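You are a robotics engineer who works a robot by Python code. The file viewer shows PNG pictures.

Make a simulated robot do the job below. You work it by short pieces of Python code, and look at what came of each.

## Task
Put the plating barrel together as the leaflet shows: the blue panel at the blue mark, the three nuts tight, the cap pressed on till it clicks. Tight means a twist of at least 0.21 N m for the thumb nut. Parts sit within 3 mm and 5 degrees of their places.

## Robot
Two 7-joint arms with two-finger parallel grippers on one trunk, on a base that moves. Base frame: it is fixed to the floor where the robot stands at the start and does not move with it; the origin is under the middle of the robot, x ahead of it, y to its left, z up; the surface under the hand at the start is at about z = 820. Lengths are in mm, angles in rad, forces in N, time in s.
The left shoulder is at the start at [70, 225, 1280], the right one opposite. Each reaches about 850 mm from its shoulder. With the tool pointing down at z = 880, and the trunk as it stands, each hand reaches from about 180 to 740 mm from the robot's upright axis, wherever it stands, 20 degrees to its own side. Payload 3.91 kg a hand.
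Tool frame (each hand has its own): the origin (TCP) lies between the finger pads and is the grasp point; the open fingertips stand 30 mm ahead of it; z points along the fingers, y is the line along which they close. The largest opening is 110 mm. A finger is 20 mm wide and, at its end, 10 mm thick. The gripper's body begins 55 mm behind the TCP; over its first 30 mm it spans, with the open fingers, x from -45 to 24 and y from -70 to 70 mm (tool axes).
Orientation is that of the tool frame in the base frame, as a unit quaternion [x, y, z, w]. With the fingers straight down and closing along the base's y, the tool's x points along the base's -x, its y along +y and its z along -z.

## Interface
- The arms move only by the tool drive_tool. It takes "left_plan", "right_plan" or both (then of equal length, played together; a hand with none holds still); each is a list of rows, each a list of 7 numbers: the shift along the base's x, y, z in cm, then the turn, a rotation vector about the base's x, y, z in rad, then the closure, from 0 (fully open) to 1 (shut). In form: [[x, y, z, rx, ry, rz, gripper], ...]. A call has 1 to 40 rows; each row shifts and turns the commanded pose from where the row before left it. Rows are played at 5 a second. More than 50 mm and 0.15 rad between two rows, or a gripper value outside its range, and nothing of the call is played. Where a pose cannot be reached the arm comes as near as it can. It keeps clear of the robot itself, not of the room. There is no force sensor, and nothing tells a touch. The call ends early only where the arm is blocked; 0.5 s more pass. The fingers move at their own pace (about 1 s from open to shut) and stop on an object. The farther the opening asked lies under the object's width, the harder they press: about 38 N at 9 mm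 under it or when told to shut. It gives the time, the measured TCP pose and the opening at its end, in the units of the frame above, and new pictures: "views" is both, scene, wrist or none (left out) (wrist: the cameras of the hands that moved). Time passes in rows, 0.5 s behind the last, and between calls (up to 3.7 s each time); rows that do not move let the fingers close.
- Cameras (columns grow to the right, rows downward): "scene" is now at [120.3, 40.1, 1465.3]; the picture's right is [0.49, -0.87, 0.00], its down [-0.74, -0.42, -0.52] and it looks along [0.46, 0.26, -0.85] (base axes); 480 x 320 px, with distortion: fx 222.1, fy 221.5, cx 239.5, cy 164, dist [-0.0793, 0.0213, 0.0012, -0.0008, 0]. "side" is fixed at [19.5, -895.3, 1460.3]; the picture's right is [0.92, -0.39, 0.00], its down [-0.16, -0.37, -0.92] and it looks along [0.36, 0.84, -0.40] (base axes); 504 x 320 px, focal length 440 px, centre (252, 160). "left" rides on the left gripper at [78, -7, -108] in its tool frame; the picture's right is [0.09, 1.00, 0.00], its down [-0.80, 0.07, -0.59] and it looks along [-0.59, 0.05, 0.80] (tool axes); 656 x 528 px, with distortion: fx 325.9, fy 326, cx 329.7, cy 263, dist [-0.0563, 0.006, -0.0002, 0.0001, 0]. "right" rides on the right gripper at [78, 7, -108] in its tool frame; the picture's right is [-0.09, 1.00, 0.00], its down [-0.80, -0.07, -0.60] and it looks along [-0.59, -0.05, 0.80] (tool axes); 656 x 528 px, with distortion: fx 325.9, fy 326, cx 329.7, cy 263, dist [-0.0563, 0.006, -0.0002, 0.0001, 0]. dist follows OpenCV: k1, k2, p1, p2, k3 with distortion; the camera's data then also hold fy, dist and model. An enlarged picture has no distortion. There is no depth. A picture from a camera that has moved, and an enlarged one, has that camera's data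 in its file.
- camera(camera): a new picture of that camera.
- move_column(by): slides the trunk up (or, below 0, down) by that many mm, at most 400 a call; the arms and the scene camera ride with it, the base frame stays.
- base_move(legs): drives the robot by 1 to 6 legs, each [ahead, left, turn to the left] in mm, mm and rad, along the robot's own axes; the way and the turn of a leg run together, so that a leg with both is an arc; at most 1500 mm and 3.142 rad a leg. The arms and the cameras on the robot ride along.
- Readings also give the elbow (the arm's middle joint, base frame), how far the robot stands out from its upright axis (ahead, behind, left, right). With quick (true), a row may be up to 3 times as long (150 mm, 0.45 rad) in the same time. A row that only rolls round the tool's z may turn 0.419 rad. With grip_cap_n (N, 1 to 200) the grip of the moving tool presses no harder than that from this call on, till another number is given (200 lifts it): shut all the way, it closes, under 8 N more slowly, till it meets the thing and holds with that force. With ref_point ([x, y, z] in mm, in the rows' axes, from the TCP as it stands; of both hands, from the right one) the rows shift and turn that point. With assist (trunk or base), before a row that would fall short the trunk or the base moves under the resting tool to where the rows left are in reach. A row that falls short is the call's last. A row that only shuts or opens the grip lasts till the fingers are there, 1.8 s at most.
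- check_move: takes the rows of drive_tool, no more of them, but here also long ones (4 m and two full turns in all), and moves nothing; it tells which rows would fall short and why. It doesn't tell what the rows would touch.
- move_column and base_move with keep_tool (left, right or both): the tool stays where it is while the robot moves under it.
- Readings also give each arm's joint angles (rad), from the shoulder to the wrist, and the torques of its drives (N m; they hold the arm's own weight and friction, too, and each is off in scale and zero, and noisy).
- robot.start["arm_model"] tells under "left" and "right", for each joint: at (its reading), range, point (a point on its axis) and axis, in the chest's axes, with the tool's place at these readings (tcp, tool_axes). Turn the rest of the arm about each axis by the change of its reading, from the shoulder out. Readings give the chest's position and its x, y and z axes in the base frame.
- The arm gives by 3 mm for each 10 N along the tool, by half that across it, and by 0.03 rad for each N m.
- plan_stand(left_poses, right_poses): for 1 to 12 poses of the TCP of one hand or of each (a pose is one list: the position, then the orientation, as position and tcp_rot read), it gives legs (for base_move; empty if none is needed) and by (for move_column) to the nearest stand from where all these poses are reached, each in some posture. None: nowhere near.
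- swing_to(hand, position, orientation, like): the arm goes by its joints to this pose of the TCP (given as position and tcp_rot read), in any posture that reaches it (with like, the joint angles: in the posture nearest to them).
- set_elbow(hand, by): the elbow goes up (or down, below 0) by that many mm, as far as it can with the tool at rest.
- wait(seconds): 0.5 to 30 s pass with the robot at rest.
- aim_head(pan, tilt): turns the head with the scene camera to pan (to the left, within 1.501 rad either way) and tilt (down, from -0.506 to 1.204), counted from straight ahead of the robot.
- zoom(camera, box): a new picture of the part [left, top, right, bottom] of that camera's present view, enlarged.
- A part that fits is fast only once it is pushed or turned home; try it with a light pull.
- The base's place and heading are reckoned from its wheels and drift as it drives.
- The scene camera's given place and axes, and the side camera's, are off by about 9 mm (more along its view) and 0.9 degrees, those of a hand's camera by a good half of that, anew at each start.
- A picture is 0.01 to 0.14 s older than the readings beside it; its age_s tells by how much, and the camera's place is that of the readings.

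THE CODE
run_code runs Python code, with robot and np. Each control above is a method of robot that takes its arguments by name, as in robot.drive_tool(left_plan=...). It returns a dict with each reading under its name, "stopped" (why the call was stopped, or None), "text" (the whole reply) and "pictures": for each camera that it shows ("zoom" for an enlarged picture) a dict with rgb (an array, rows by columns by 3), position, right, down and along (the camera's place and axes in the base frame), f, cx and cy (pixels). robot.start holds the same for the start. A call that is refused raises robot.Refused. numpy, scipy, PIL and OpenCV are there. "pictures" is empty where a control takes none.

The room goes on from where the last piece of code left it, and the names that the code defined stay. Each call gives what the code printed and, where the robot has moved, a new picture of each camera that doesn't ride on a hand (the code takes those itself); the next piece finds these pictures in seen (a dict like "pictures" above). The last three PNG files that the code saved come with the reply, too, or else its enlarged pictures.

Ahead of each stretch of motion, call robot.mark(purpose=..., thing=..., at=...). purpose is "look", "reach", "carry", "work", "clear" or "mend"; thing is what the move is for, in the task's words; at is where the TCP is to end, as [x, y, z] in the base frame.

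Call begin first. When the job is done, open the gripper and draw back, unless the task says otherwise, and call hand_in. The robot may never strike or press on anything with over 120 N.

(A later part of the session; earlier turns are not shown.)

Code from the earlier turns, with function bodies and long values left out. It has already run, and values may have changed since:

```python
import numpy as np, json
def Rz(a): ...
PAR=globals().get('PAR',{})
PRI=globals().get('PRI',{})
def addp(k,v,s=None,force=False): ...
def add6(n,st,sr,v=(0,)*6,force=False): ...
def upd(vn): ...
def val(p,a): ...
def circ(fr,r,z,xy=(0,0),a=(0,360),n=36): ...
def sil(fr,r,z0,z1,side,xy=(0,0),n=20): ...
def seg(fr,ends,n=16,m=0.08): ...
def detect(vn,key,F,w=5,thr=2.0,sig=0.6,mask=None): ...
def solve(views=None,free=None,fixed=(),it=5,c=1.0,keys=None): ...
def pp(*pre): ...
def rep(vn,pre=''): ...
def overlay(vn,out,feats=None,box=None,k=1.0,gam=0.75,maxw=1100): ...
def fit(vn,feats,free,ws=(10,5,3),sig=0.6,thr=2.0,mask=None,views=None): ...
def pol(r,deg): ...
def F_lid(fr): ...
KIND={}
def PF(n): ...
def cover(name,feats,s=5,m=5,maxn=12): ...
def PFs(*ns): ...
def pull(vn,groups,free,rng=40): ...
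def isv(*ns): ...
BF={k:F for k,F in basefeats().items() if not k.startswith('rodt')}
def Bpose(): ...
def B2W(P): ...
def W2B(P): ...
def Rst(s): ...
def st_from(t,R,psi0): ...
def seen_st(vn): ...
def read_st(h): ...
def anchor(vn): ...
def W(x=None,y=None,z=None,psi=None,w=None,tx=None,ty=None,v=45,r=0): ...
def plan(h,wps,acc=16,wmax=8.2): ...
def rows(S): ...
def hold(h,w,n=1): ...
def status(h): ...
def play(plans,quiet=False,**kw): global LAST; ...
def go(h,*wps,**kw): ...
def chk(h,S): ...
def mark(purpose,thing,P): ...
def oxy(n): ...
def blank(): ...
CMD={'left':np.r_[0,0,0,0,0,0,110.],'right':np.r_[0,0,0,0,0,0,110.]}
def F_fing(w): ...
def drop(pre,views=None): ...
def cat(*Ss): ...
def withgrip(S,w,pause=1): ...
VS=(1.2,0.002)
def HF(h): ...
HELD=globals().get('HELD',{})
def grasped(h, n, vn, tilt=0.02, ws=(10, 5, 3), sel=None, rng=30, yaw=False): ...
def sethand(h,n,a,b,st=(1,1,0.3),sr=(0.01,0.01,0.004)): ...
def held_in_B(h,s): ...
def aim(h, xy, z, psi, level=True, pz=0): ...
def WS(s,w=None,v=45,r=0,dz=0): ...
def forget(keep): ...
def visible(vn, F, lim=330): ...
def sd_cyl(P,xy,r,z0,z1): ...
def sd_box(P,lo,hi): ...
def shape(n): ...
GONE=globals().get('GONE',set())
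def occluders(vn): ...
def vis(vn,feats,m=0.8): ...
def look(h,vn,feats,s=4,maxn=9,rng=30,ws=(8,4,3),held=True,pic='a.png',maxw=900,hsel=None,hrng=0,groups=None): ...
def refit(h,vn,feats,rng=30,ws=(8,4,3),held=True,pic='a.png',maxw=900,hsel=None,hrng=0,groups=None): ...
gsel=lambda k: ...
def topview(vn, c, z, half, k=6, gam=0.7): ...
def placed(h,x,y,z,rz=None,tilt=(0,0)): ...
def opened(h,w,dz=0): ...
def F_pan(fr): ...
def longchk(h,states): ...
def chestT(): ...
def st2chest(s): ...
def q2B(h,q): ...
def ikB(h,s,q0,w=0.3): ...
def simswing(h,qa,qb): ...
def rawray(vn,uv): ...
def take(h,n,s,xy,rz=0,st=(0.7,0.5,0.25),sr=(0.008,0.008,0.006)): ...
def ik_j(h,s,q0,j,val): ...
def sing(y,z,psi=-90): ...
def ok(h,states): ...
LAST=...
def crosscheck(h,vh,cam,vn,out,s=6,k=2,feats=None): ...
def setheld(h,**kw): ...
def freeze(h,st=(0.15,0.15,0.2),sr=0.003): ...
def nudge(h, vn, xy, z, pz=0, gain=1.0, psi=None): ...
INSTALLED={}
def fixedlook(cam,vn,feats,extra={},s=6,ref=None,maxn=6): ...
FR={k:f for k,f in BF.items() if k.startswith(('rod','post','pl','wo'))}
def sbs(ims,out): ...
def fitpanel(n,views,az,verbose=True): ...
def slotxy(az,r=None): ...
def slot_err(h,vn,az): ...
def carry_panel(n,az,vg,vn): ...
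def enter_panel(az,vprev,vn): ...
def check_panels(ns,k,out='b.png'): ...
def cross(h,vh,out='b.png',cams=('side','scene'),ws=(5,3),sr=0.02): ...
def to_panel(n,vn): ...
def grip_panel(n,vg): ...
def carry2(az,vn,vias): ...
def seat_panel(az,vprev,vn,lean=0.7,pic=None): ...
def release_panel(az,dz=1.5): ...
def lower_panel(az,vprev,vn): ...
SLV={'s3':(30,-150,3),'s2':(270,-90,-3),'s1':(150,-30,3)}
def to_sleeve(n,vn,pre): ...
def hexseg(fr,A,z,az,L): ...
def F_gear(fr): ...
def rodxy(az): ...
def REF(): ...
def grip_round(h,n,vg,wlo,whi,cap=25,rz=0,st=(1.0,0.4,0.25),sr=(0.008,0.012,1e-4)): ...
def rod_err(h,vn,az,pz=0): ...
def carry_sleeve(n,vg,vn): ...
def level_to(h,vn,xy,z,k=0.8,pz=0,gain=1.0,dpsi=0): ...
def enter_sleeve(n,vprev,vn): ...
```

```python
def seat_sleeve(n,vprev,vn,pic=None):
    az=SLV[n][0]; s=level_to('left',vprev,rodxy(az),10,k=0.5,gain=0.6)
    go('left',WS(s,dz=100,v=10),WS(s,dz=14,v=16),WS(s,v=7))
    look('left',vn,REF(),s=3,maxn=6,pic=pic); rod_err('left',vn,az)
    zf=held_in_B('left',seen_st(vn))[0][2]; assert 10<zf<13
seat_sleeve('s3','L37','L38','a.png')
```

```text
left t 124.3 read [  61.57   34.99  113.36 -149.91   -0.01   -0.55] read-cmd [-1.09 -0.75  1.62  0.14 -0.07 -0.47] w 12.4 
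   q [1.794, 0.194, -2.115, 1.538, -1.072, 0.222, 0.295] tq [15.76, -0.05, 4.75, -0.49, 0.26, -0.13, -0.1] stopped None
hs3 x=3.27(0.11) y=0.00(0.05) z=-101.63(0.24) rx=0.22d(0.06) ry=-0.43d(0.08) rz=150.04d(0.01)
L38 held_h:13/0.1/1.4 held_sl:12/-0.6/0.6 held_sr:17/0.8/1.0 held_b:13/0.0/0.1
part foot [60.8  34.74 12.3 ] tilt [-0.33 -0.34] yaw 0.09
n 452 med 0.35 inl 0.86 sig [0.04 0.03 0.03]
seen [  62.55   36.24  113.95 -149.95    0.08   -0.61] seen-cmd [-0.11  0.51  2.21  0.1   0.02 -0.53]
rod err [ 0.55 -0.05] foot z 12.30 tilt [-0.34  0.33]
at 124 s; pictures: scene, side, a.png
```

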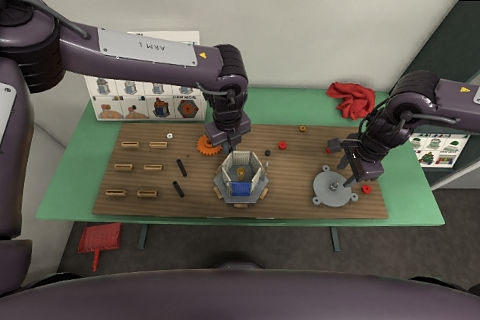

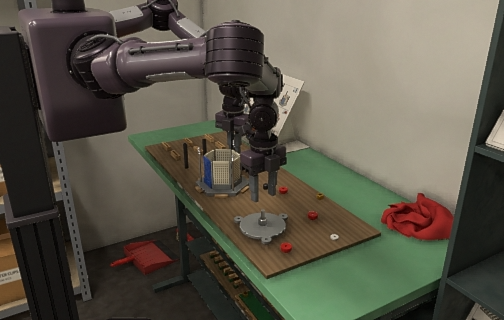

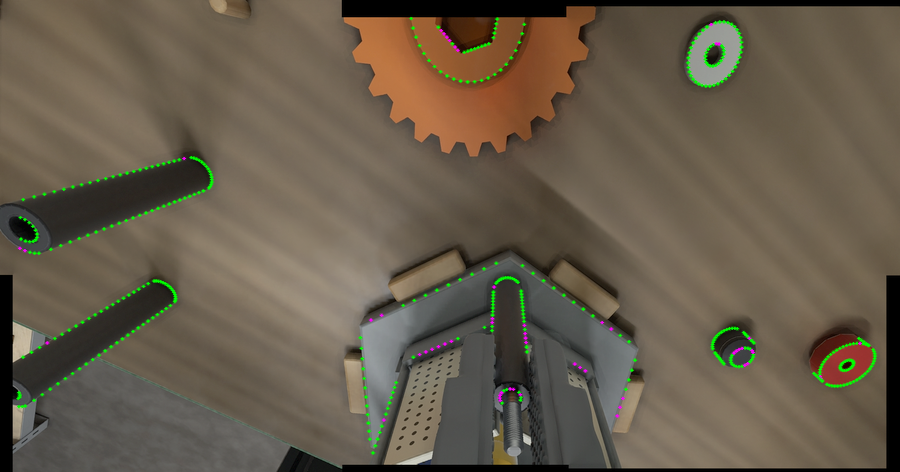

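```python
def release_sleeve(n):
    az=SLV[n][0]; mark('clear','sleeve',[*rodxy(az),180])
    play({'left':opened('left',26,dz=1.5)},quiet=True); placed('left',*rodxy(az),12); INSTALLED[n]=az
release_sleeve('s3'); to_sleeve('s2','L39',[W(z=130,v=20),W(z=185,r=20)])
carry_sleeve('s2','L39','L40')
```

```text
left t 128.6 read [ 18.19 178.54 100.55 -89.95   0.22  -0.06] read-cmd [-1.82  1.29 -0.45  0.05  0.22 -0.06] w 34.4 
   q [1.756, 0.679, -2.101, 1.848, -1.138, 0.021, 1.134] tq [17.26, -0.25, 6.36, 1.0, 0.12, -0.03, -0.08] stopped None
n 361 med 0.18 inl 0.97 sig [0.02 0.04 0.04]
seen [ 18.24 178.19  99.86 -89.97   0.34   0.07] seen-cmd [-1.77  0.94 -1.14  0.03  0.34  0.07]
seen [ 18.24 178.19  99.86 -89.97   0.34   0.07] seen-cmd [-1.77  0.94 -1.14  0.03  0.34  0.07] seen-read [ 0.05 -0.35 -0.69 -0.02  0.12  0.13]
w 12.9
hs2 x=-1.47(0.00) y=0.12(0.00) z=-99.87(0.00) rx=0.07d(0.00) ry=-0.34d(0.00) rz=89.97d(0.00)
left t 132.8 read [  1.8  -72.98 235.83 -89.79   0.46  -0.15] read-cmd [ 1.8  -1.35 -0.02  0.21  0.12 -0.22] w 12.9 
   q [2.035, -0.028, -1.915, 1.585, -1.215, 0.452, 1.613] tq [17.12, 4.21, 6.28, -1.83, 0.09, -0.02, 0.01] stopped None
hs2 x=-0.81(0.09) y=0.33(0.03) z=-99.69(0.21) rx=0.28d(0.04) ry=-0.51d(0.06) rz=89.97d(0.01)
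L40 held_o:8/0.2/0.2 held_h:12/-0.1/0.2 held_sl:13/-0.4/0.4 held_sr:16/0.5/0.5 held_b:16/-0.1/0.3
part foot [  1.46 -70.28 136.65] tilt [-0.12 -0.22] yaw 0.02
n 277 med 0.25 inl 0.91 sig [0.1  0.1  0.08]
seen [  1.24 -71.77 236.33 -89.95   0.39   0.06] seen-cmd [ 1.24 -0.14  0.47  0.05  0.05 -0.01]
rod err [ 1.46 -0.71] foot z 136.65 tilt [-0.22  0.12]
at 133 s; pictures: scene, side, a.png
```

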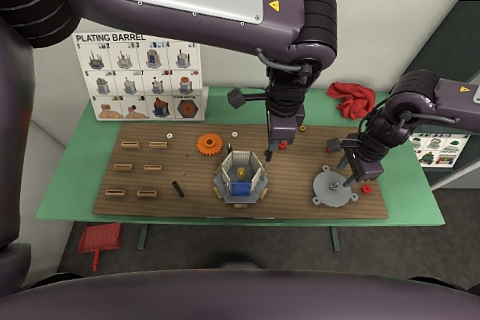

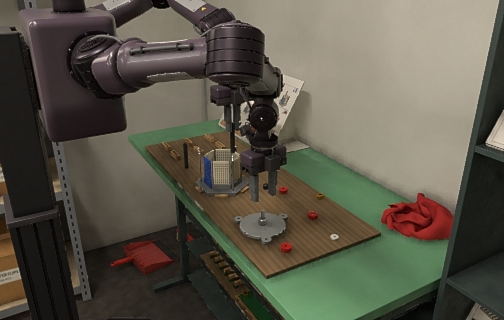

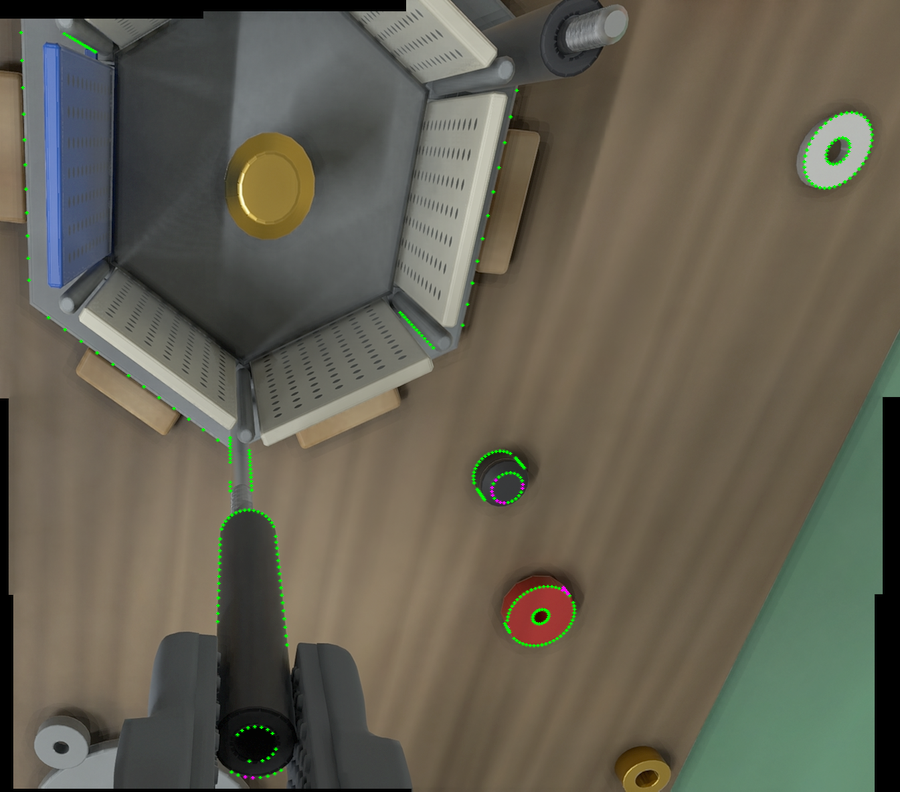

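```python
enter_sleeve('s2','L40','L41')
```

```text
hs2 x=-0.79(0.10) y=0.28(0.04) z=-99.82(0.22) rx=0.25d(0.04) ry=-0.50d(0.07) rz=89.97d(0.01)
L41 held_o:9/0.2/0.2 held_h:11/0.0/0.2 held_sl:13/-0.3/0.3 held_sr:16/0.3/0.3 held_b:16/0.0/0.1
part foot [  0.41 -70.21 120.3 ] tilt [-0.05 -0.23] yaw -0.01
n 263 med 0.22 inl 0.89 sig [0.11 0.11 0.1 ]
seen [  0.16 -71.78 220.1  -89.99   0.45   0.01] seen-cmd [ 0.08 -0.54  0.42 -0.04 -0.04 -0.22]
rod err [ 0.41 -0.63] foot z 120.30 tilt [-0.23  0.05]
at 134 s; pictures: scene, side, z.png
```

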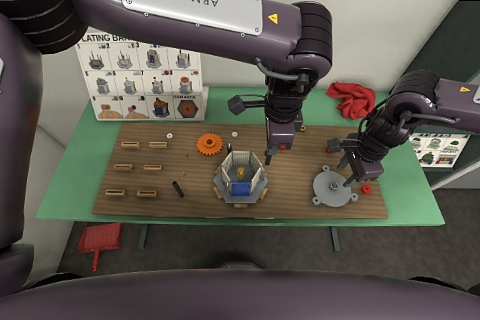

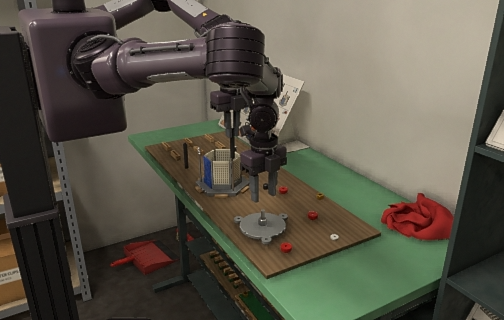

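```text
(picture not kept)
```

```python
def seat_sleeve(n,vprev,vn,pic=None):
    az=SLV[n][0]; s=level_to('left',vprev,rodxy(az),10.7,k=0.5,gain=0.4)
    go('left',WS(s,dz=100,v=10),WS(s,dz=14,v=16),WS(s,v=7))
    look('left',vn,REF(),s=3,maxn=6,pic=pic); rod_err('left',vn,az)
    zf=held_in_B('left',seen_st(vn))[0][2]; assert 10<zf<13.3
seat_sleeve('s2','L41','L42','b.png')
release_sleeve('s2'); to_sleeve('s1','L43',[W(z=130,v=20),W(z=185,r=20)])
```

```text
left t 136.2 read [  0.09 -70.51 111.23 -89.88   0.47   0.01] read-cmd [-0.11  1.05  0.73  0.11 -0.   -0.12] w 12.9 
   q [1.808, -0.105, -2.091, 1.508, -1.049, 0.265, 1.618] tq [15.02, 1.24, 4.92, -1.16, 0.23, 0.02, -0.11] stopped None
hs2 x=-1.15(0.74) y=0.08(0.35) z=-99.84(0.25) rx=0.11d(0.22) ry=-0.12d(0.46) rz=89.97d(0.01)
L42 held_h:10/-0.1/0.4
part foot [ -1.17 -68.83  11.8 ] tilt [ 0.07 -0.21] yaw -0.13
n 161 med 0.73 inl 0.62 sig [0.08 0.04 0.28]
seen [ -1.44 -70.31 111.64 -90.1    0.19  -0.1 ] seen-cmd [-1.63  1.25  1.14 -0.12 -0.28 -0.23]
rod err [-1.17  0.74] foot z 11.80 tilt [-0.21 -0.07]
left t 140.9 read [-51.12 181.53  99.29 -29.95  -0.2   -0.14] read-cmd [ 1.56 -0.22 -1.71  0.05 -0.2  -0.14] w 33.2 
   q [1.815, 0.777, -2.176, 2.115, -1.108, -0.072, 2.313] tq [13.77, -1.25, 5.76, 1.16, 0.04, 0.13, -0.03] stopped None
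n 169 med 0.31 inl 0.92 sig [0.09 0.03 0.12]
seen [-53.09 182.73 100.32 -29.92  -0.16  -0.13] seen-cmd [-0.41  0.98 -0.68  0.08 -0.16 -0.13]
at 141 s; pictures: scene, side, b.png, a.png
```

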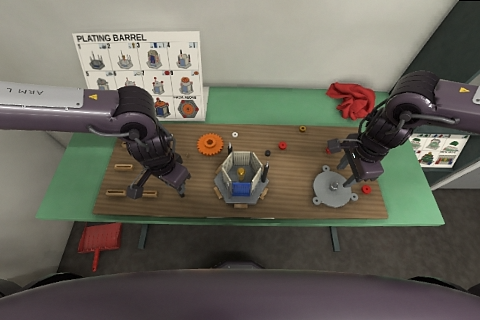

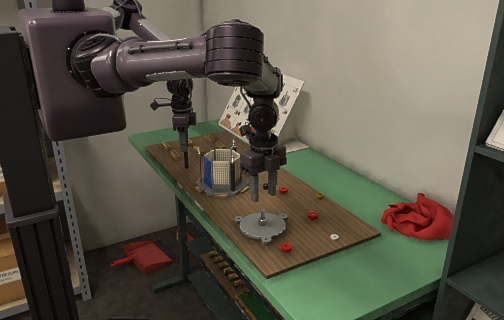

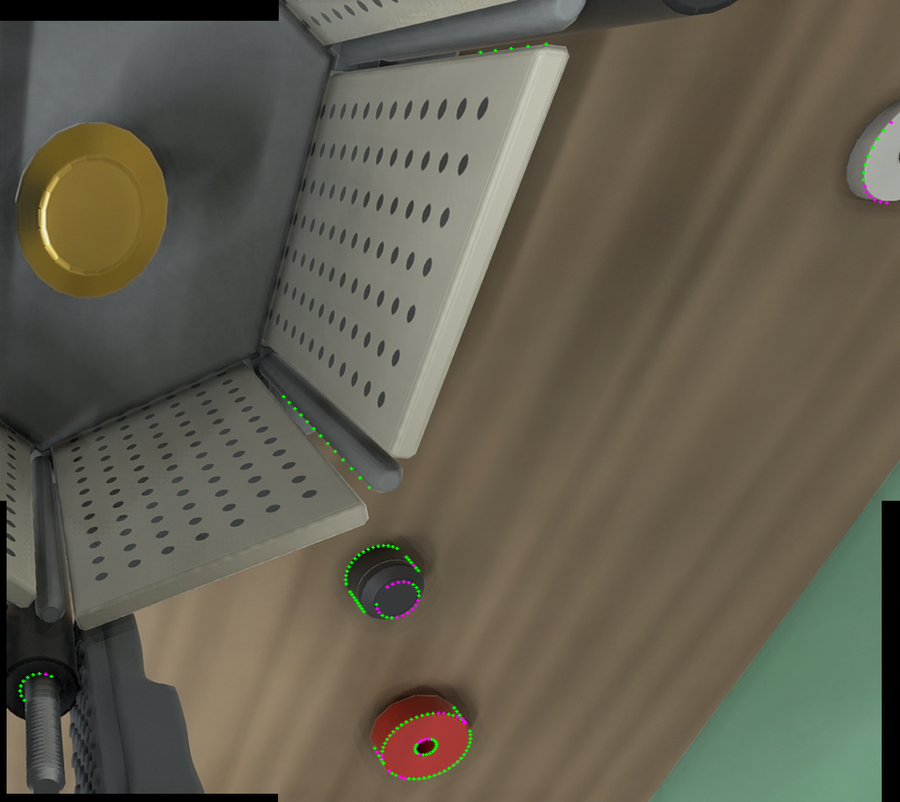

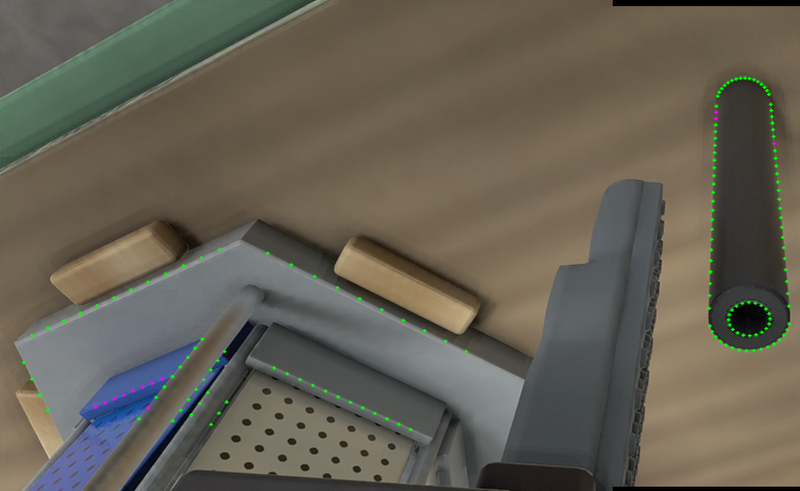

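```python
carry_sleeve('s1','L43','L44'); rep('L44','rod'); rep('L44','pl'); rep('L44','wo')
fixedlook('side','Dp',FR,{},maxn=2)
for k,f in vis('Dp',FR).items(): detect('Dp',k,f,3)
rep('Dp'); rep('D0','rod'); rep('D0','post'); drop('',['Dp'])
```

```text
seen [-53.09 182.73 100.32 -29.92  -0.16  -0.13] seen-cmd [-0.41  0.98 -0.68  0.08 -0.16 -0.13] seen-read [-1.97  1.2   1.03  0.03  0.03  0.01]
w 12.4
hs1 x=3.50(0.00) y=0.13(0.00) z=-100.34(0.00) rx=0.08d(0.00) ry=0.20d(0.00) rz=29.92d(0.00)
left t 145.6 read [-63.01  37.2  236.14 -29.95  -0.02   0.04] read-cmd [ 0.57  0.49 -0.18  0.05  0.15  0.17] w 12.4 
   q [2.108, 0.349, -1.922, 2.094, -1.183, 0.358, 2.77] tq [14.92, 1.81, 6.23, -1.1, -0.01, 0.15, -0.13] stopped None
hs1 x=3.52(0.10) y=0.24(0.04) z=-100.17(0.21) rx=0.17d(0.04) ry=0.01d(0.07) rz=29.92d(0.01)
L44 held_o:7/0.0/0.1 held_h:20/-0.2/0.2 held_sl:11/-1.1/1.1 held_sr:16/0.5/0.5 held_b:16/0.0/0.4
part foot [-60.75  34.07 135.36] tilt [0.1  0.04] yaw -0.11
n 361 med 0.18 inl 0.92 sig [0.14 0.06 0.16]
seen [-63.71  35.71 235.54 -30.04  -0.05   0.12] seen-cmd [-0.13 -0.99 -0.78 -0.04  0.12  0.25]
rod err [-0.5  -0.71] foot z 135.36 tilt [ 0.04 -0.1 ]
L44 rod150-1:20/0.3/0.3 rod1501:20/0.5/0.5
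L44 pl60:12/0.4/0.4 pl120:12/0.2/0.2 pl180:12/-0.3/0.3 pl240:12/-0.1/0.1
L44 wo120:12/-0.2/0.2 wo180:12/1.8/1.8
Dp rod150-1:20/0.2/0.2 rod1501:20/0.4/0.4 post30-1:3/0.1/0.2 post901:9/0.1/0.1 post150-1:6/0.2/0.4 post210-1:14/0.8/0.8 post2101:3/-1.7/1.7 post270-1:14/-1.0/2.1 post3301:4/-0.0/0.6 wo180:12/0.1/0.1 wo240:12/0.6/0.6 wo300:9/0.3/0.3 pl0:8/0.4/0.4 pl120:4/-0.2/0.2 pl180:12/-0.5/0.5 pl240:12/-0.3/0.3 pl300:12/-0.0/0.1
D0 rod30-1:19/-0.1/0.3 rod301:20/0.0/0.2 rod150-1:20/-0.1/0.1 rod1501:20/-0.1/0.1 rod270-1:20/1.3/1.3 rod2701:20/-0.0/0.2
D0 post30-1:14/0.5/0.5 post301:9/-1.2/1.7 post90-1:14/0.2/0.2 post901:14/-0.1/0.2 post150-1:14/-0.4/0.4 post1501:14/-0.0/0.1 post210-1:13/0.1/0.1 post2101:14/-0.1/0.1 post270-1:14/-0.2/0.3 post2701:14/0.2/0.2 post330-1:14/0.1/0.1 post3301:14/-0.2/0.2
at 146 s; pictures: scene, side, a.png
```

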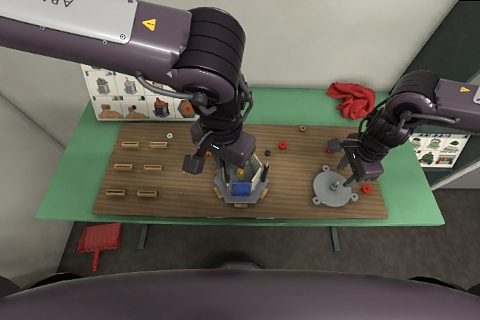

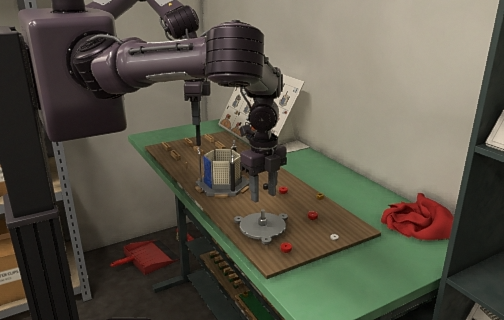

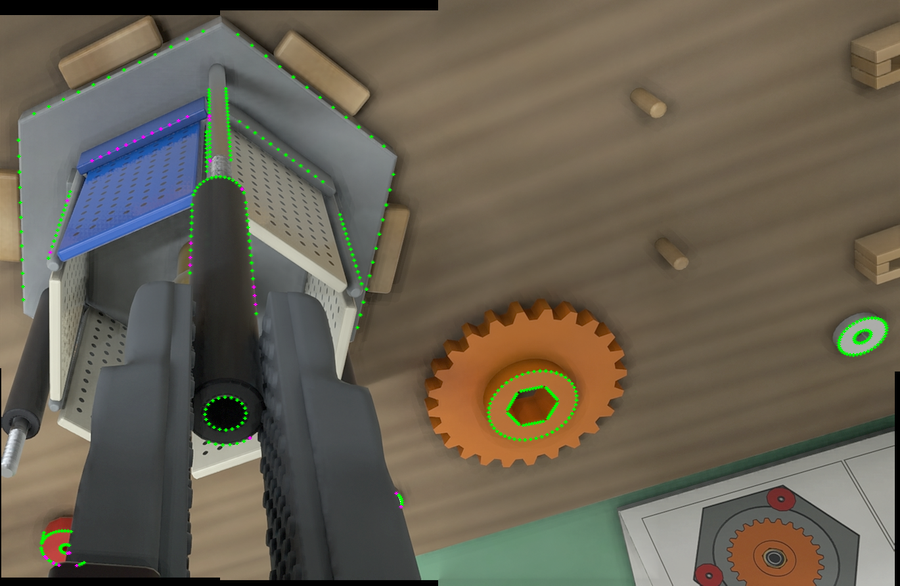

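```python
enter_sleeve('s1','L44','L45')
a,b=held_in_B('left',seen_st('L45')); assert a[2]<122.5 and abs(PAR['hs1.z']+100.3)<1.0
seat_sleeve('s1','L45','L46','a.png')
```

```text
hs1 x=3.44(0.11) y=0.11(0.05) z=-100.28(0.22) rx=0.11d(0.05) ry=0.09d(0.08) rz=29.92d(0.01)
L45 held_o:7/0.1/0.2 held_h:20/-0.1/0.1 held_sl:11/-0.5/0.5 held_sr:16/0.5/0.5 held_b:16/-0.1/0.4
part foot [-60.14  35.14 120.55] tilt [0.09 0.17] yaw -0.11
n 343 med 0.17 inl 0.9 sig [0.16 0.07 0.2 ]
seen [-62.93  36.85 220.83 -30.04  -0.05   0.14] seen-cmd [ 0.34  0.28  0.66 -0.    0.08  0.05]
rod err [0.12 0.36] foot z 120.55 tilt [ 0.17 -0.09]
left t 149.0 read [-62.34  35.76 111.44 -29.95  -0.31  -0.11] read-cmd [ 0.78 -1.02  0.46  0.08 -0.21 -0.16] w 12.1 
   q [1.864, 0.262, -2.121, 2.007, -1.025, 0.059, 2.73] tq [14.39, 0.62, 5.13, 0.32, -0.02, 0.03, -0.02] stopped None
hs1 x=3.36(0.11) y=0.19(0.05) z=-100.30(0.24) rx=0.20d(0.05) ry=0.15d(0.08) rz=29.92d(0.01)
L46 held_h:13/-0.0/0.3 held_sl:11/-0.0/0.8 held_sr:16/0.4/0.7 held_b:16/-0.0/0.4
part foot [-60.22  35.01  12.36] tilt [-0.21 -0.23] yaw -0.12
n 132 med 0.23 inl 0.86 sig [0.11 0.09 0.15]
seen [-63.68  37.33 112.63 -30.04  -0.46  -0.26] seen-cmd [-0.56  0.54  1.65 -0.01 -0.36 -0.32]
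rod err [0.03 0.22] foot z 12.36 tilt [-0.23  0.21]
at 149 s; pictures: scene, side, z.png, a.png
```

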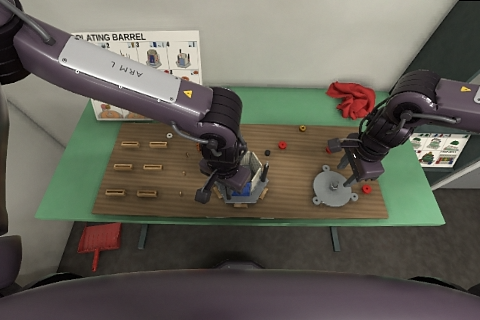

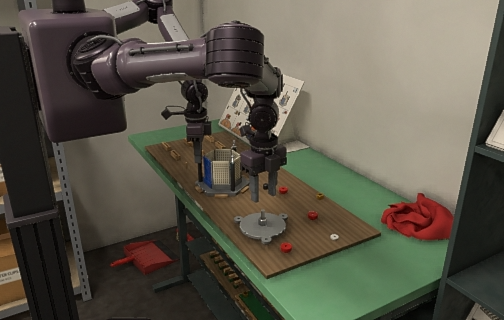

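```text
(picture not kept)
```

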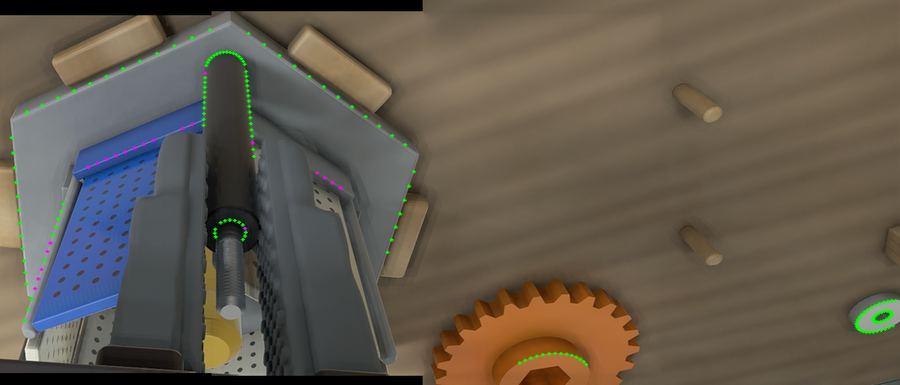

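```python
KIND['lid']=F_lid
look('right','R9',PFs('lid','nutA','nutB','cap','nutC','wB','collar'),s=4,maxn=12,groups=[PFs('lid'),PFs('nutB'),PFs('nutA')],maxw=1100); rep('R9','lid')
```

```text
n 310 med 0.28 inl 0.87 sig [0.05 0.07 0.06]
seen [ -24.32 -285.06  125.39  -83.29   -0.24   -0.08] seen-cmd [ 0.41 -1.49  0.39  0.21 -0.24 -0.08]
R9 lid_o:23/-0.4/0.4 lid_sl:8/0.1/0.1 lid_sr:8/0.1/0.1 lid_eo30:23/-0.0/0.3 lid_eh30:20/-0.3/0.3 lid_eo150:23/0.2/0.3 lid_eh150:20/-0.5/0.5 lid_eo270:11/0.1/0.2 lid_eh270:15/-0.2/0.2
at 149 s; pictures: a.png
```

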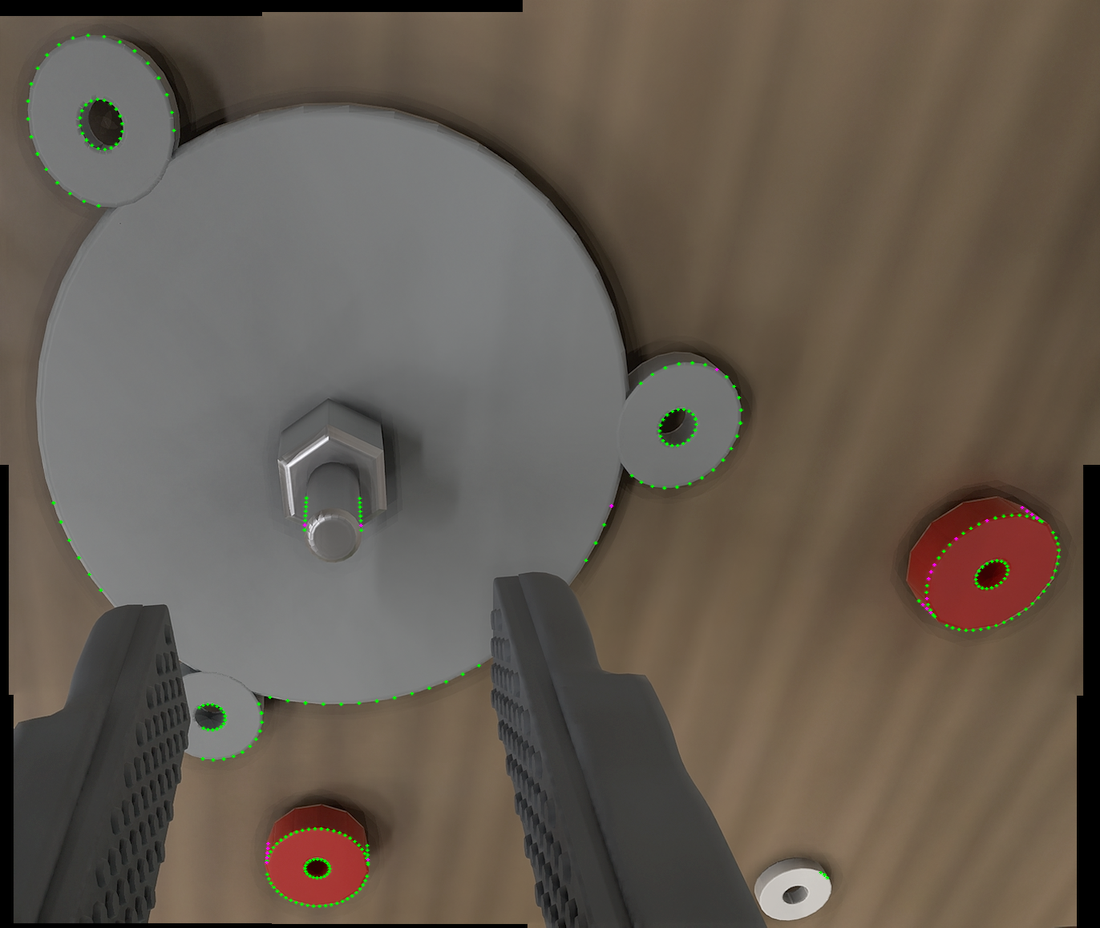

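```python
release_sleeve('s1'); anchor('R9')
lx,ly=oxy('lid'); lpsi=np.degrees(PAR['olid.rz'])-60; print(lx,ly,lpsi)
SL=plan('left',[W(z=130,v=20),W(z=185,r=20),W(*oxy('wC'),150,-30,40,0,0,r=50),W(z=62,v=25)])
SR=plan('right',[W(lx,ly,90,lpsi,36,0,0,v=12),W(z=49,v=12)])
SR=np.vstack([SR[:1]]*(len(SL)-len(SR))+[SR])
chk('left',SL); chk('right',SR)
mark('reach','lid',[lx,ly,49])
play({'left':SL,'right':SR})
play({'right':opened('right',0)},grip_cap_n=36)
look('right','R10',PFs('nutB','nutC','wB','nutA','cap'),s=3,maxn=4,groups=[PFs('nutB'),PFs('nutC')],pic=None)
cover('R10',vis('R10',PFs('lid','nutB','nutC')),3,maxn=9); refit('right','R10',PFs('nutB','nutC','wB'),rng=0,pic=None)
overlay('R10','a.png',vis('R10',PFs('lid','nutB','nutC')));
```

```text
seen [ -24.32 -285.06  125.39  -83.29   -0.24   -0.08] seen-cmd [ 0.41 -1.49  0.39  0.21 -0.24 -0.08] seen-read [-0.73 -1.16  0.68 -0.    0.02 -0.04]
-24.74802063622402 -283.63393420863014 -83.54036482852426
15 rows; every row is in reach
15 rows; every row is in reach
left t 153.3 read [173.99 256.13  63.82 -30.18   0.24  -0.29] read-cmd [ 0.48 -0.    1.82 -0.18  0.24 -0.29] w 39.7 
   q [1.616, 0.45, -2.166, 1.038, -1.073, 0.307, 1.698] tq [21.86, -0.45, 4.85, -1.66, 0.04, 0.14, -0.07] stopped None
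right t 153.3 read [ -24.98 -282.36   50.41  -83.45    0.47    0.2 ] read-cmd [-0.23  1.27  1.41  0.09  0.47  0.2 ] w 35.7 
   q [1.686, 1.04, -2.18, 1.932, -1.063, -0.113, -2.407] tq [11.18, -1.03, 5.73, 1.0, 0.01, 0.06, 0.02] stopped None
right t 154.3 read [ -24.77 -282.28   50.61  -83.45    0.23   -0.04] read-cmd [-0.02  1.35  1.61  0.09  0.23 -0.04] w 19.4 
   q [1.686, 1.038, -2.18, 1.936, -1.065, -0.12, -2.403] tq [11.25, -0.97, 6.11, 1.11, -0.01, 0.18, 0.0] stopped None
n 78 med 0.5 inl 0.76 sig [0.33 0.33 0.43]
seen [ -23.97 -283.74   48.28  -83.53    0.15    0.06] seen-cmd [ 0.78 -0.11 -0.72  0.01  0.15  0.06]
n 78 med 0.59 inl 0.79 sig [0.33 0.33 0.42]
seen [ -23.56 -284.04   47.87  -83.53    0.14    0.05] seen-cmd [ 1.19 -0.41 -1.13  0.01  0.14  0.05]
at 154 s; pictures: scene, side, z.png, a.png
```

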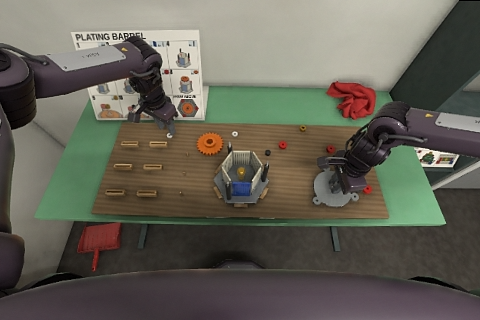

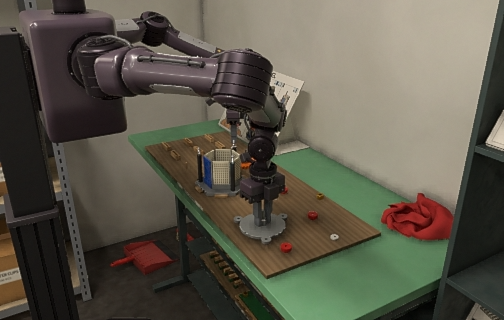

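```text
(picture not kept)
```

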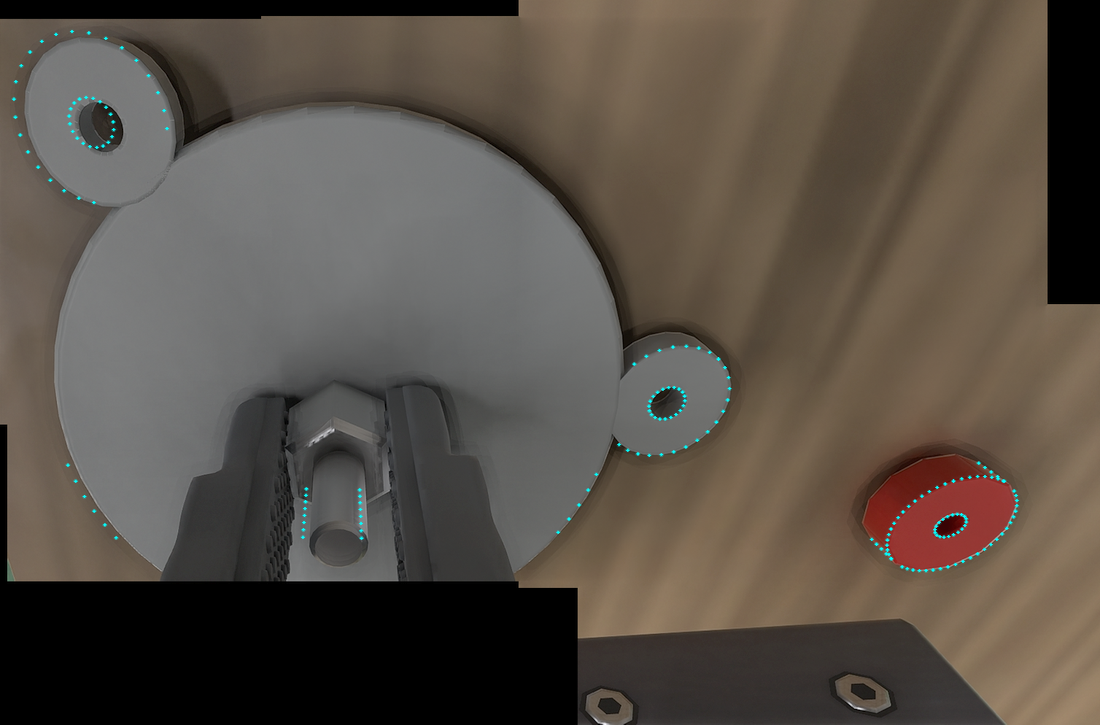

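```python
s=CMD['right'].copy(); s[2]=49.8
take('right','lid',s,oxy('lid'),PAR['olid.rz'],st=(1.5,1.5,1.5),sr=(0.006,0.006,0.01)); drop('lid_',['R10'])
add6('R10',*VS,force=True); upd('R10')
Fh=vis('R10',HF('right')); pull('R10',[{k:f for k,f in Fh.items() if a in k} for a in('30','150')],isv('hlid'),20); fit('R10',Fh,isv('hlid'),ws=(8,4,3)); pp('hlid'); rep('R10','held')
overlay('R10','a.png',maxw=700)
check_panels(['P4','P6','P3','P1','P2','P5'],0)
for n in('s1','s2','s3'):
    for w in(4,3):
        for vn in('Dp','Sp'):
            for k,f in vis(vn,PF(n)).items(): detect(vn,k,f,w,thr=3)
        solve(['Dp','Sp'],isv('o'+n),keys=lambda k:k[1].startswith(n+'_'))
    pp('o'+n); print(rodxy(INSTALLED[n]))
drop('',['Dp','Sp'])
```

```text
hlid x=0.00(0.00) y=0.00(0.00) z=-49.80(0.00) rx=0.00d(0.00) ry=0.00d(0.00) rz=60.00d(0.00)
hlid x=0.48(0.04) y=-0.09(0.02) z=-49.19(0.05) rx=-0.02d(0.03) ry=-0.27d(0.09) rz=60.07d(0.02)
R10 held_o:12/-0.0/0.2 held_sl:8/-0.1/0.2 held_sr:8/0.2/0.2 held_eo30:23/-0.2/0.3 held_eh30:20/-0.2/0.2 held_eo150:23/0.1/0.3 held_eh150:20/-0.4/0.4
P4 0 score 89 foot r 48.3 t 0.2 z 12.0 top r 47.7 t -0.1 lean -0.4
P6 120 score 70 foot r 48.0 t -0.1 z 11.9 top r 48.3 t 0.9 lean 0.2
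P3 180 score 100 foot r 47.6 t 0.0 z 11.8 top r 51.8 t 0.5 lean 2.6
P1 240 score 82 foot r 47.7 t -0.7 z 12.0 top r 48.2 t -0.9 lean 0.3
P2 300 score 65 foot r 47.8 t -0.2 z 11.8 top r 51.1 t -0.9 lean 2.1
P5 60 score 72 foot r 47.7 t 0.2 z 12.0 top r 47.5 t 0.0 lean -0.1
os1 x=-60.76(0.10) y=35.16(0.11) z=11.80(0.09) rx=0.16d(0.09) ry=-0.19d(0.09) rz=0.00d(0.06)
[-60.25  34.79]
os2 x=-0.29(0.11) y=-69.30(0.11) z=11.78(0.08) rx=0.11d(0.09) ry=-0.22d(0.09) rz=0.00d(0.06)
[ -0.   -69.57]
os3 x=60.39(0.42) y=34.54(0.31) z=11.70(0.12) rx=-0.16d(0.22) ry=0.23d(0.28) rz=-0.00d(0.06)
[60.25 34.79]
at 154 s; pictures: a.png, b.png
```

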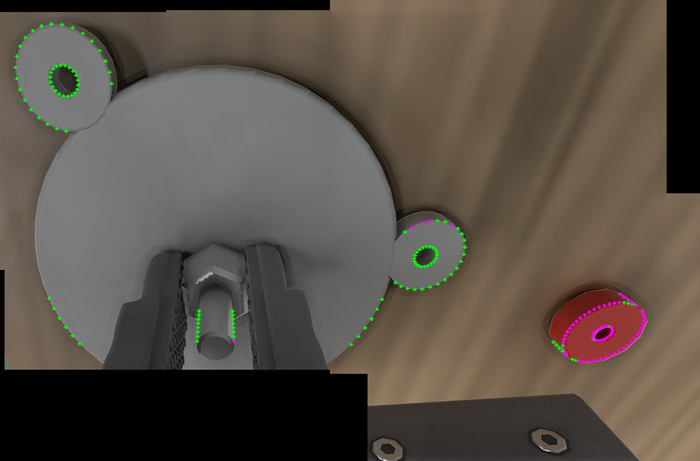

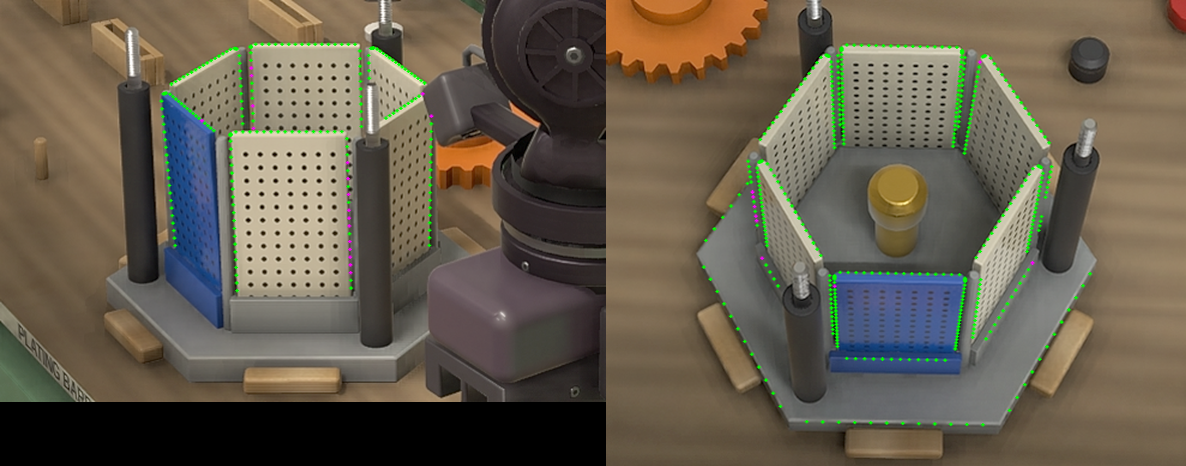

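```python
CMD['right'][:3]=[*(oxy('lid')-Rz(np.radians(CMD['right'][3]))[:2,:2]@[PAR['hlid.x'],PAR['hlid.y']]),-PAR['hlid.z']]; print(CMD['right'])
def REF():
    F={k:f for k,f in BF.items() if k.startswith(('post','wo','pl')) and k!='wo180'}
    F.update(PFs(*[k for k in ['gear','wA','wC','cap','nutA','nutB','collar','lid'] if k not in HELD.values() and k not in GONE]))
    for n in('s1','s2','s3'): F.update({k:f for k,f in PF(n).items() if k.endswith(('_sl','_sr','_b'))})
    for az in(30,150,270):
        xy=lambda p,az=az:pol(p['rodR'],az)
        for sd in(-1,1): F[f'rod{az}{sd}']=sil('B','rod_r',104,126,sd,xy,n=12)
    return F
s=aim('right',(0,0),133,-np.degrees(PAR['hlid.rz'])); print(s)
mark('carry','lid onto the tie rods',[0,0,146])
S=plan('right',[W(z=200,r=50),WS(s,dz=18,r=16),WS(s,v=12)]); print(S[:,:4].round(0).tolist()); chk('right',S)
play({'right':S}); forget(['L0','R0','S0','D0'])
look('right','R11',REF(),s=4,maxn=12,maxw=1100)
```

```text
[ -24.71 -283.14   49.19  -83.54    0.      0.      0.  ]
[ -0.06   0.26 182.19 -60.07   0.24   0.12]
[[-25.0, -283.0, 49.0, -84.0], [-25.0, -283.0, 57.0, -84.0], [-25.0, -283.0, 80.0, -84.0], [-25.0, -283.0, 118.0, -84.0], [-25.0, -282.0, 162.0, -83.0], [-23.0, -264.0, 194.0, -82.0], [-19.0, -223.0, 200.0, -79.0], [-16.0, -180.0, 200.0, -75.0], [-12.0, -136.0, 200.0, -71.0], [-8.0, -93.0, 200.0, -68.0], [-4.0, -49.0, 200.0, -64.0], [-1.0, -16.0, 200.0, -61.0], [-0.0, -0.0, 190.0, -60.0], [-0.0, 0.0, 182.0, -60.0]]
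13 rows; every row is in reach
right t 157.9 read [  1.21   0.54 182.91 -60.27   0.33   0.36] read-cmd [ 1.27  0.28  0.72 -0.2   0.09  0.24] w 19.4 
   q [1.895, 0.211, -1.932, 1.765, -1.218, 0.257, -2.112] tq [15.52, 2.04, 6.54, -0.65, 0.0, 0.06, -0.03] stopped None
hlid x=0.49(0.03) y=-0.07(0.02) z=-49.16(0.04) rx=-0.02d(0.02) ry=-0.27d(0.07) rz=60.08d(0.02)
R11 held_o:12/-0.1/0.1 held_sl:8/-0.1/0.2 held_sr:8/0.1/0.1 held_eo30:23/-0.1/0.5 held_eh30:20/-0.3/0.3 held_eo150:23/0.1/0.3 held_eh150:20/-0.6/0.6
part foot [  0.21   1.49 133.59] tilt [-0.05  0.33] yaw -0.32
n 232 med 0.24 inl 0.94 sig [0.11 0.09 0.14]
seen [  0.42   1.78 182.75 -60.4    0.2    0.44] seen-cmd [ 0.48  1.52  0.56 -0.33 -0.04  0.33]
at 158 s; pictures: scene, side, a.png
```

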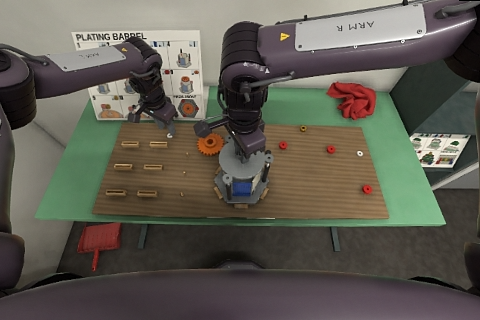

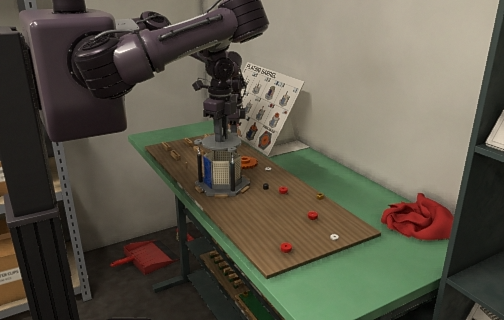

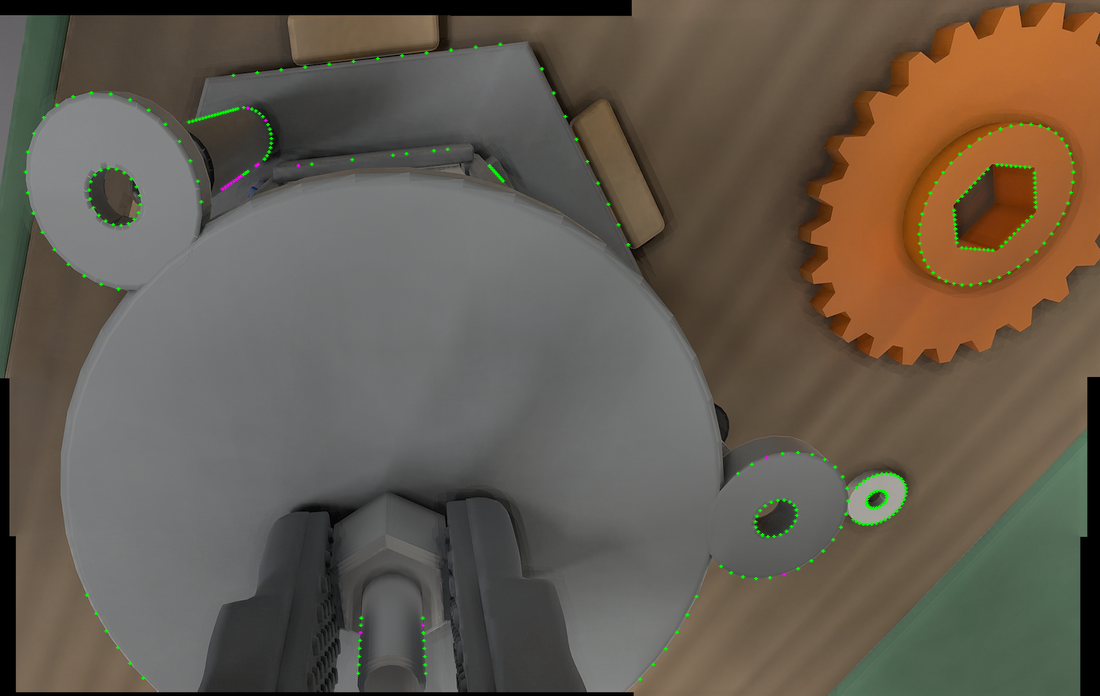

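```python
FR={k:f for k,f in REF().items() if k.startswith(('pl','wo','s1','s2','s3','rod','post'))}
cross('right','R11',sr=0.004)
```

```text
x x=0.21(0.12) y=1.49(0.09) z=133.59(0.08) rx=-0.05d(0.10) ry=0.33d(0.14) rz=-0.32d(0.12)
x x=-0.42(0.06) y=1.25(0.05) z=133.23(0.06) rx=0.24d(0.06) ry=0.26d(0.05) rz=-0.24d(0.05)
Dp x_o:27/-0.6/0.7 x_sl:8/-0.8/0.8 x_sr:7/-0.6/0.6 x_eo30:22/-0.2/0.3 x_eh30:20/0.4/0.4 x_eo150:26/-0.2/0.3 x_eh150:20/0.3/0.3 x_eo270:23/-0.3/0.3 x_eh270:20/0.6/0.6
Sp x_o:14/-0.1/0.2 x_sl:3/-1.0/1.1 x_sr:4/0.3/0.3 x_eo30:17/0.2/0.4 x_eh30:20/0.2/0.2 x_eo150:30/0.1/0.7 x_eh150:20/-0.0/0.6 x_eo270:30/0.3/0.6 x_eh270:20/0.1/0.4
at 158 s; pictures: b.png
```

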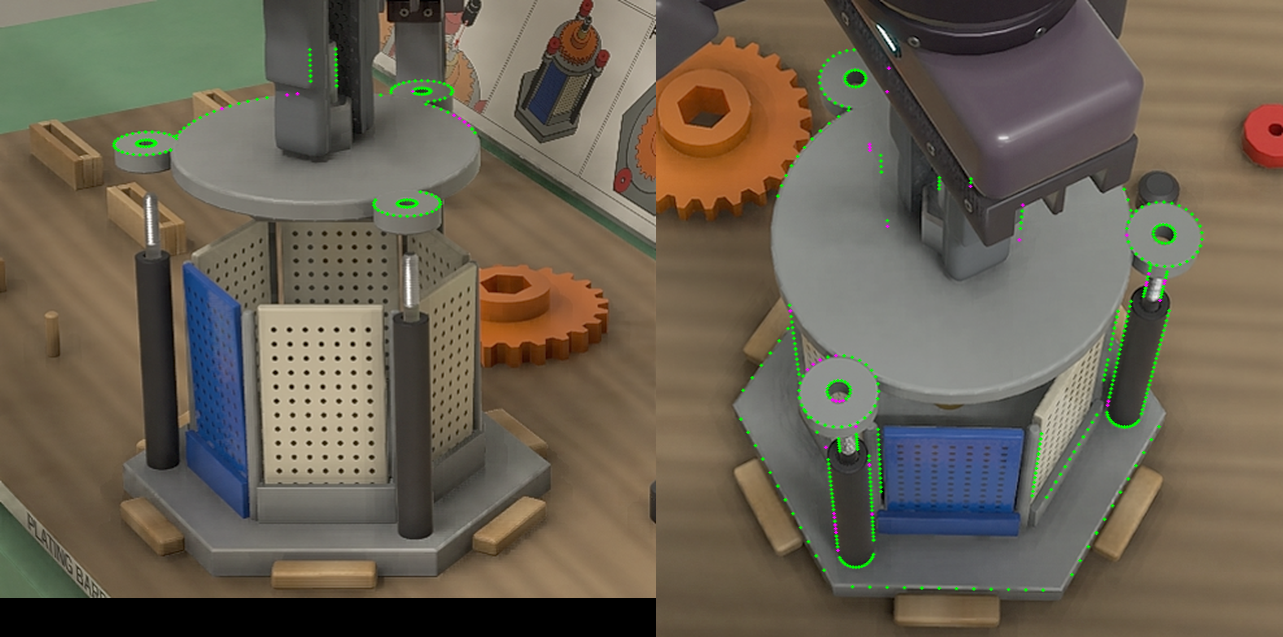

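```python
s=level_to('right','R11',(0.25,0.1),122.3,k=0.8,pz=8,dpsi=0.28)
mark('work','lid onto the tie rods',[0,0,146])
go('right',WS(s,v=6))
look('right','R12',REF(),s=4,maxn=8,pic=None); cross('right','R12',sr=0.004)
```

```text
right t 159.0 read [ -0.    -0.33 170.91 -59.75   0.18  -0.09] read-cmd [-0.22 -0.68 -0.55  0.36 -0.06 -0.27] w 19.4 
   q [1.876, 0.208, -1.948, 1.768, -1.203, 0.225, -2.117] tq [14.95, 1.11, 6.45, -0.75, 0.07, -0.02, 0.03] stopped None
hlid x=0.48(0.03) y=-0.08(0.03) z=-49.16(0.06) rx=-0.02d(0.04) ry=-0.27d(0.11) rz=60.07d(0.02)
R12 held_o:6/-0.1/0.2 held_sl:8/-0.1/0.1 held_sr:8/0.0/0.1 held_eo30:23/-0.2/0.5 held_eh30:20/-0.2/0.2 held_eo150:23/0.1/0.3 held_eh150:20/-0.6/0.6
part foot [  0.21  -0.56 122.89] tilt [-0.09 -0.11] yaw 0.21
n 260 med 0.22 inl 0.92 sig [0.08 0.06 0.12]
seen [  0.05  -0.23 172.05 -59.86   0.15   0.02] seen-cmd [-0.17 -0.59  0.59  0.26 -0.09 -0.17]
x x=0.21(0.06) y=-0.56(0.05) z=122.89(0.06) rx=-0.09d(0.06) ry=-0.11d(0.05) rz=0.21d(0.05)
x x=-0.39(0.06) y=-0.55(0.05) z=122.31(0.06) rx=0.20d(0.06) ry=-0.22d(0.06) rz=0.25d(0.05)
Dp x_o:29/-0.5/0.6 x_sl:8/-0.9/0.9 x_sr:6/-0.7/0.7 x_eo30:23/-0.2/0.4 x_eh30:20/0.3/0.3 x_eo150:27/-0.3/0.4 x_eh150:20/0.3/0.4 x_eo270:23/-0.3/0.4 x_eh270:20/0.5/0.6
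Sp x_o:14/0.0/0.1 x_sl:4/-0.1/2.0 x_sr:5/0.6/0.6 x_eo30:18/-0.3/0.6 x_eh30:20/0.1/0.3 x_eo150:29/0.1/0.8 x_eh150:20/0.0/0.7 x_eo270:29/0.1/0.7 x_eh270:20/0.0/0.3
at 159 s; pictures: scene, side, z.png, b.png
```

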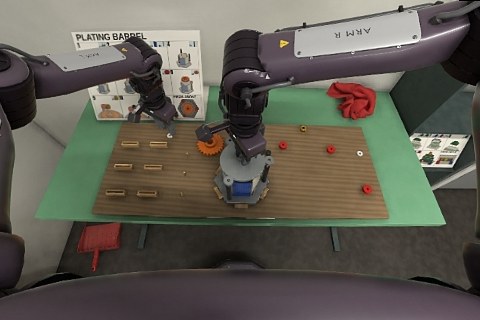

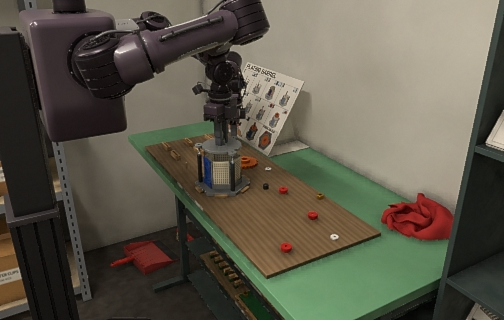

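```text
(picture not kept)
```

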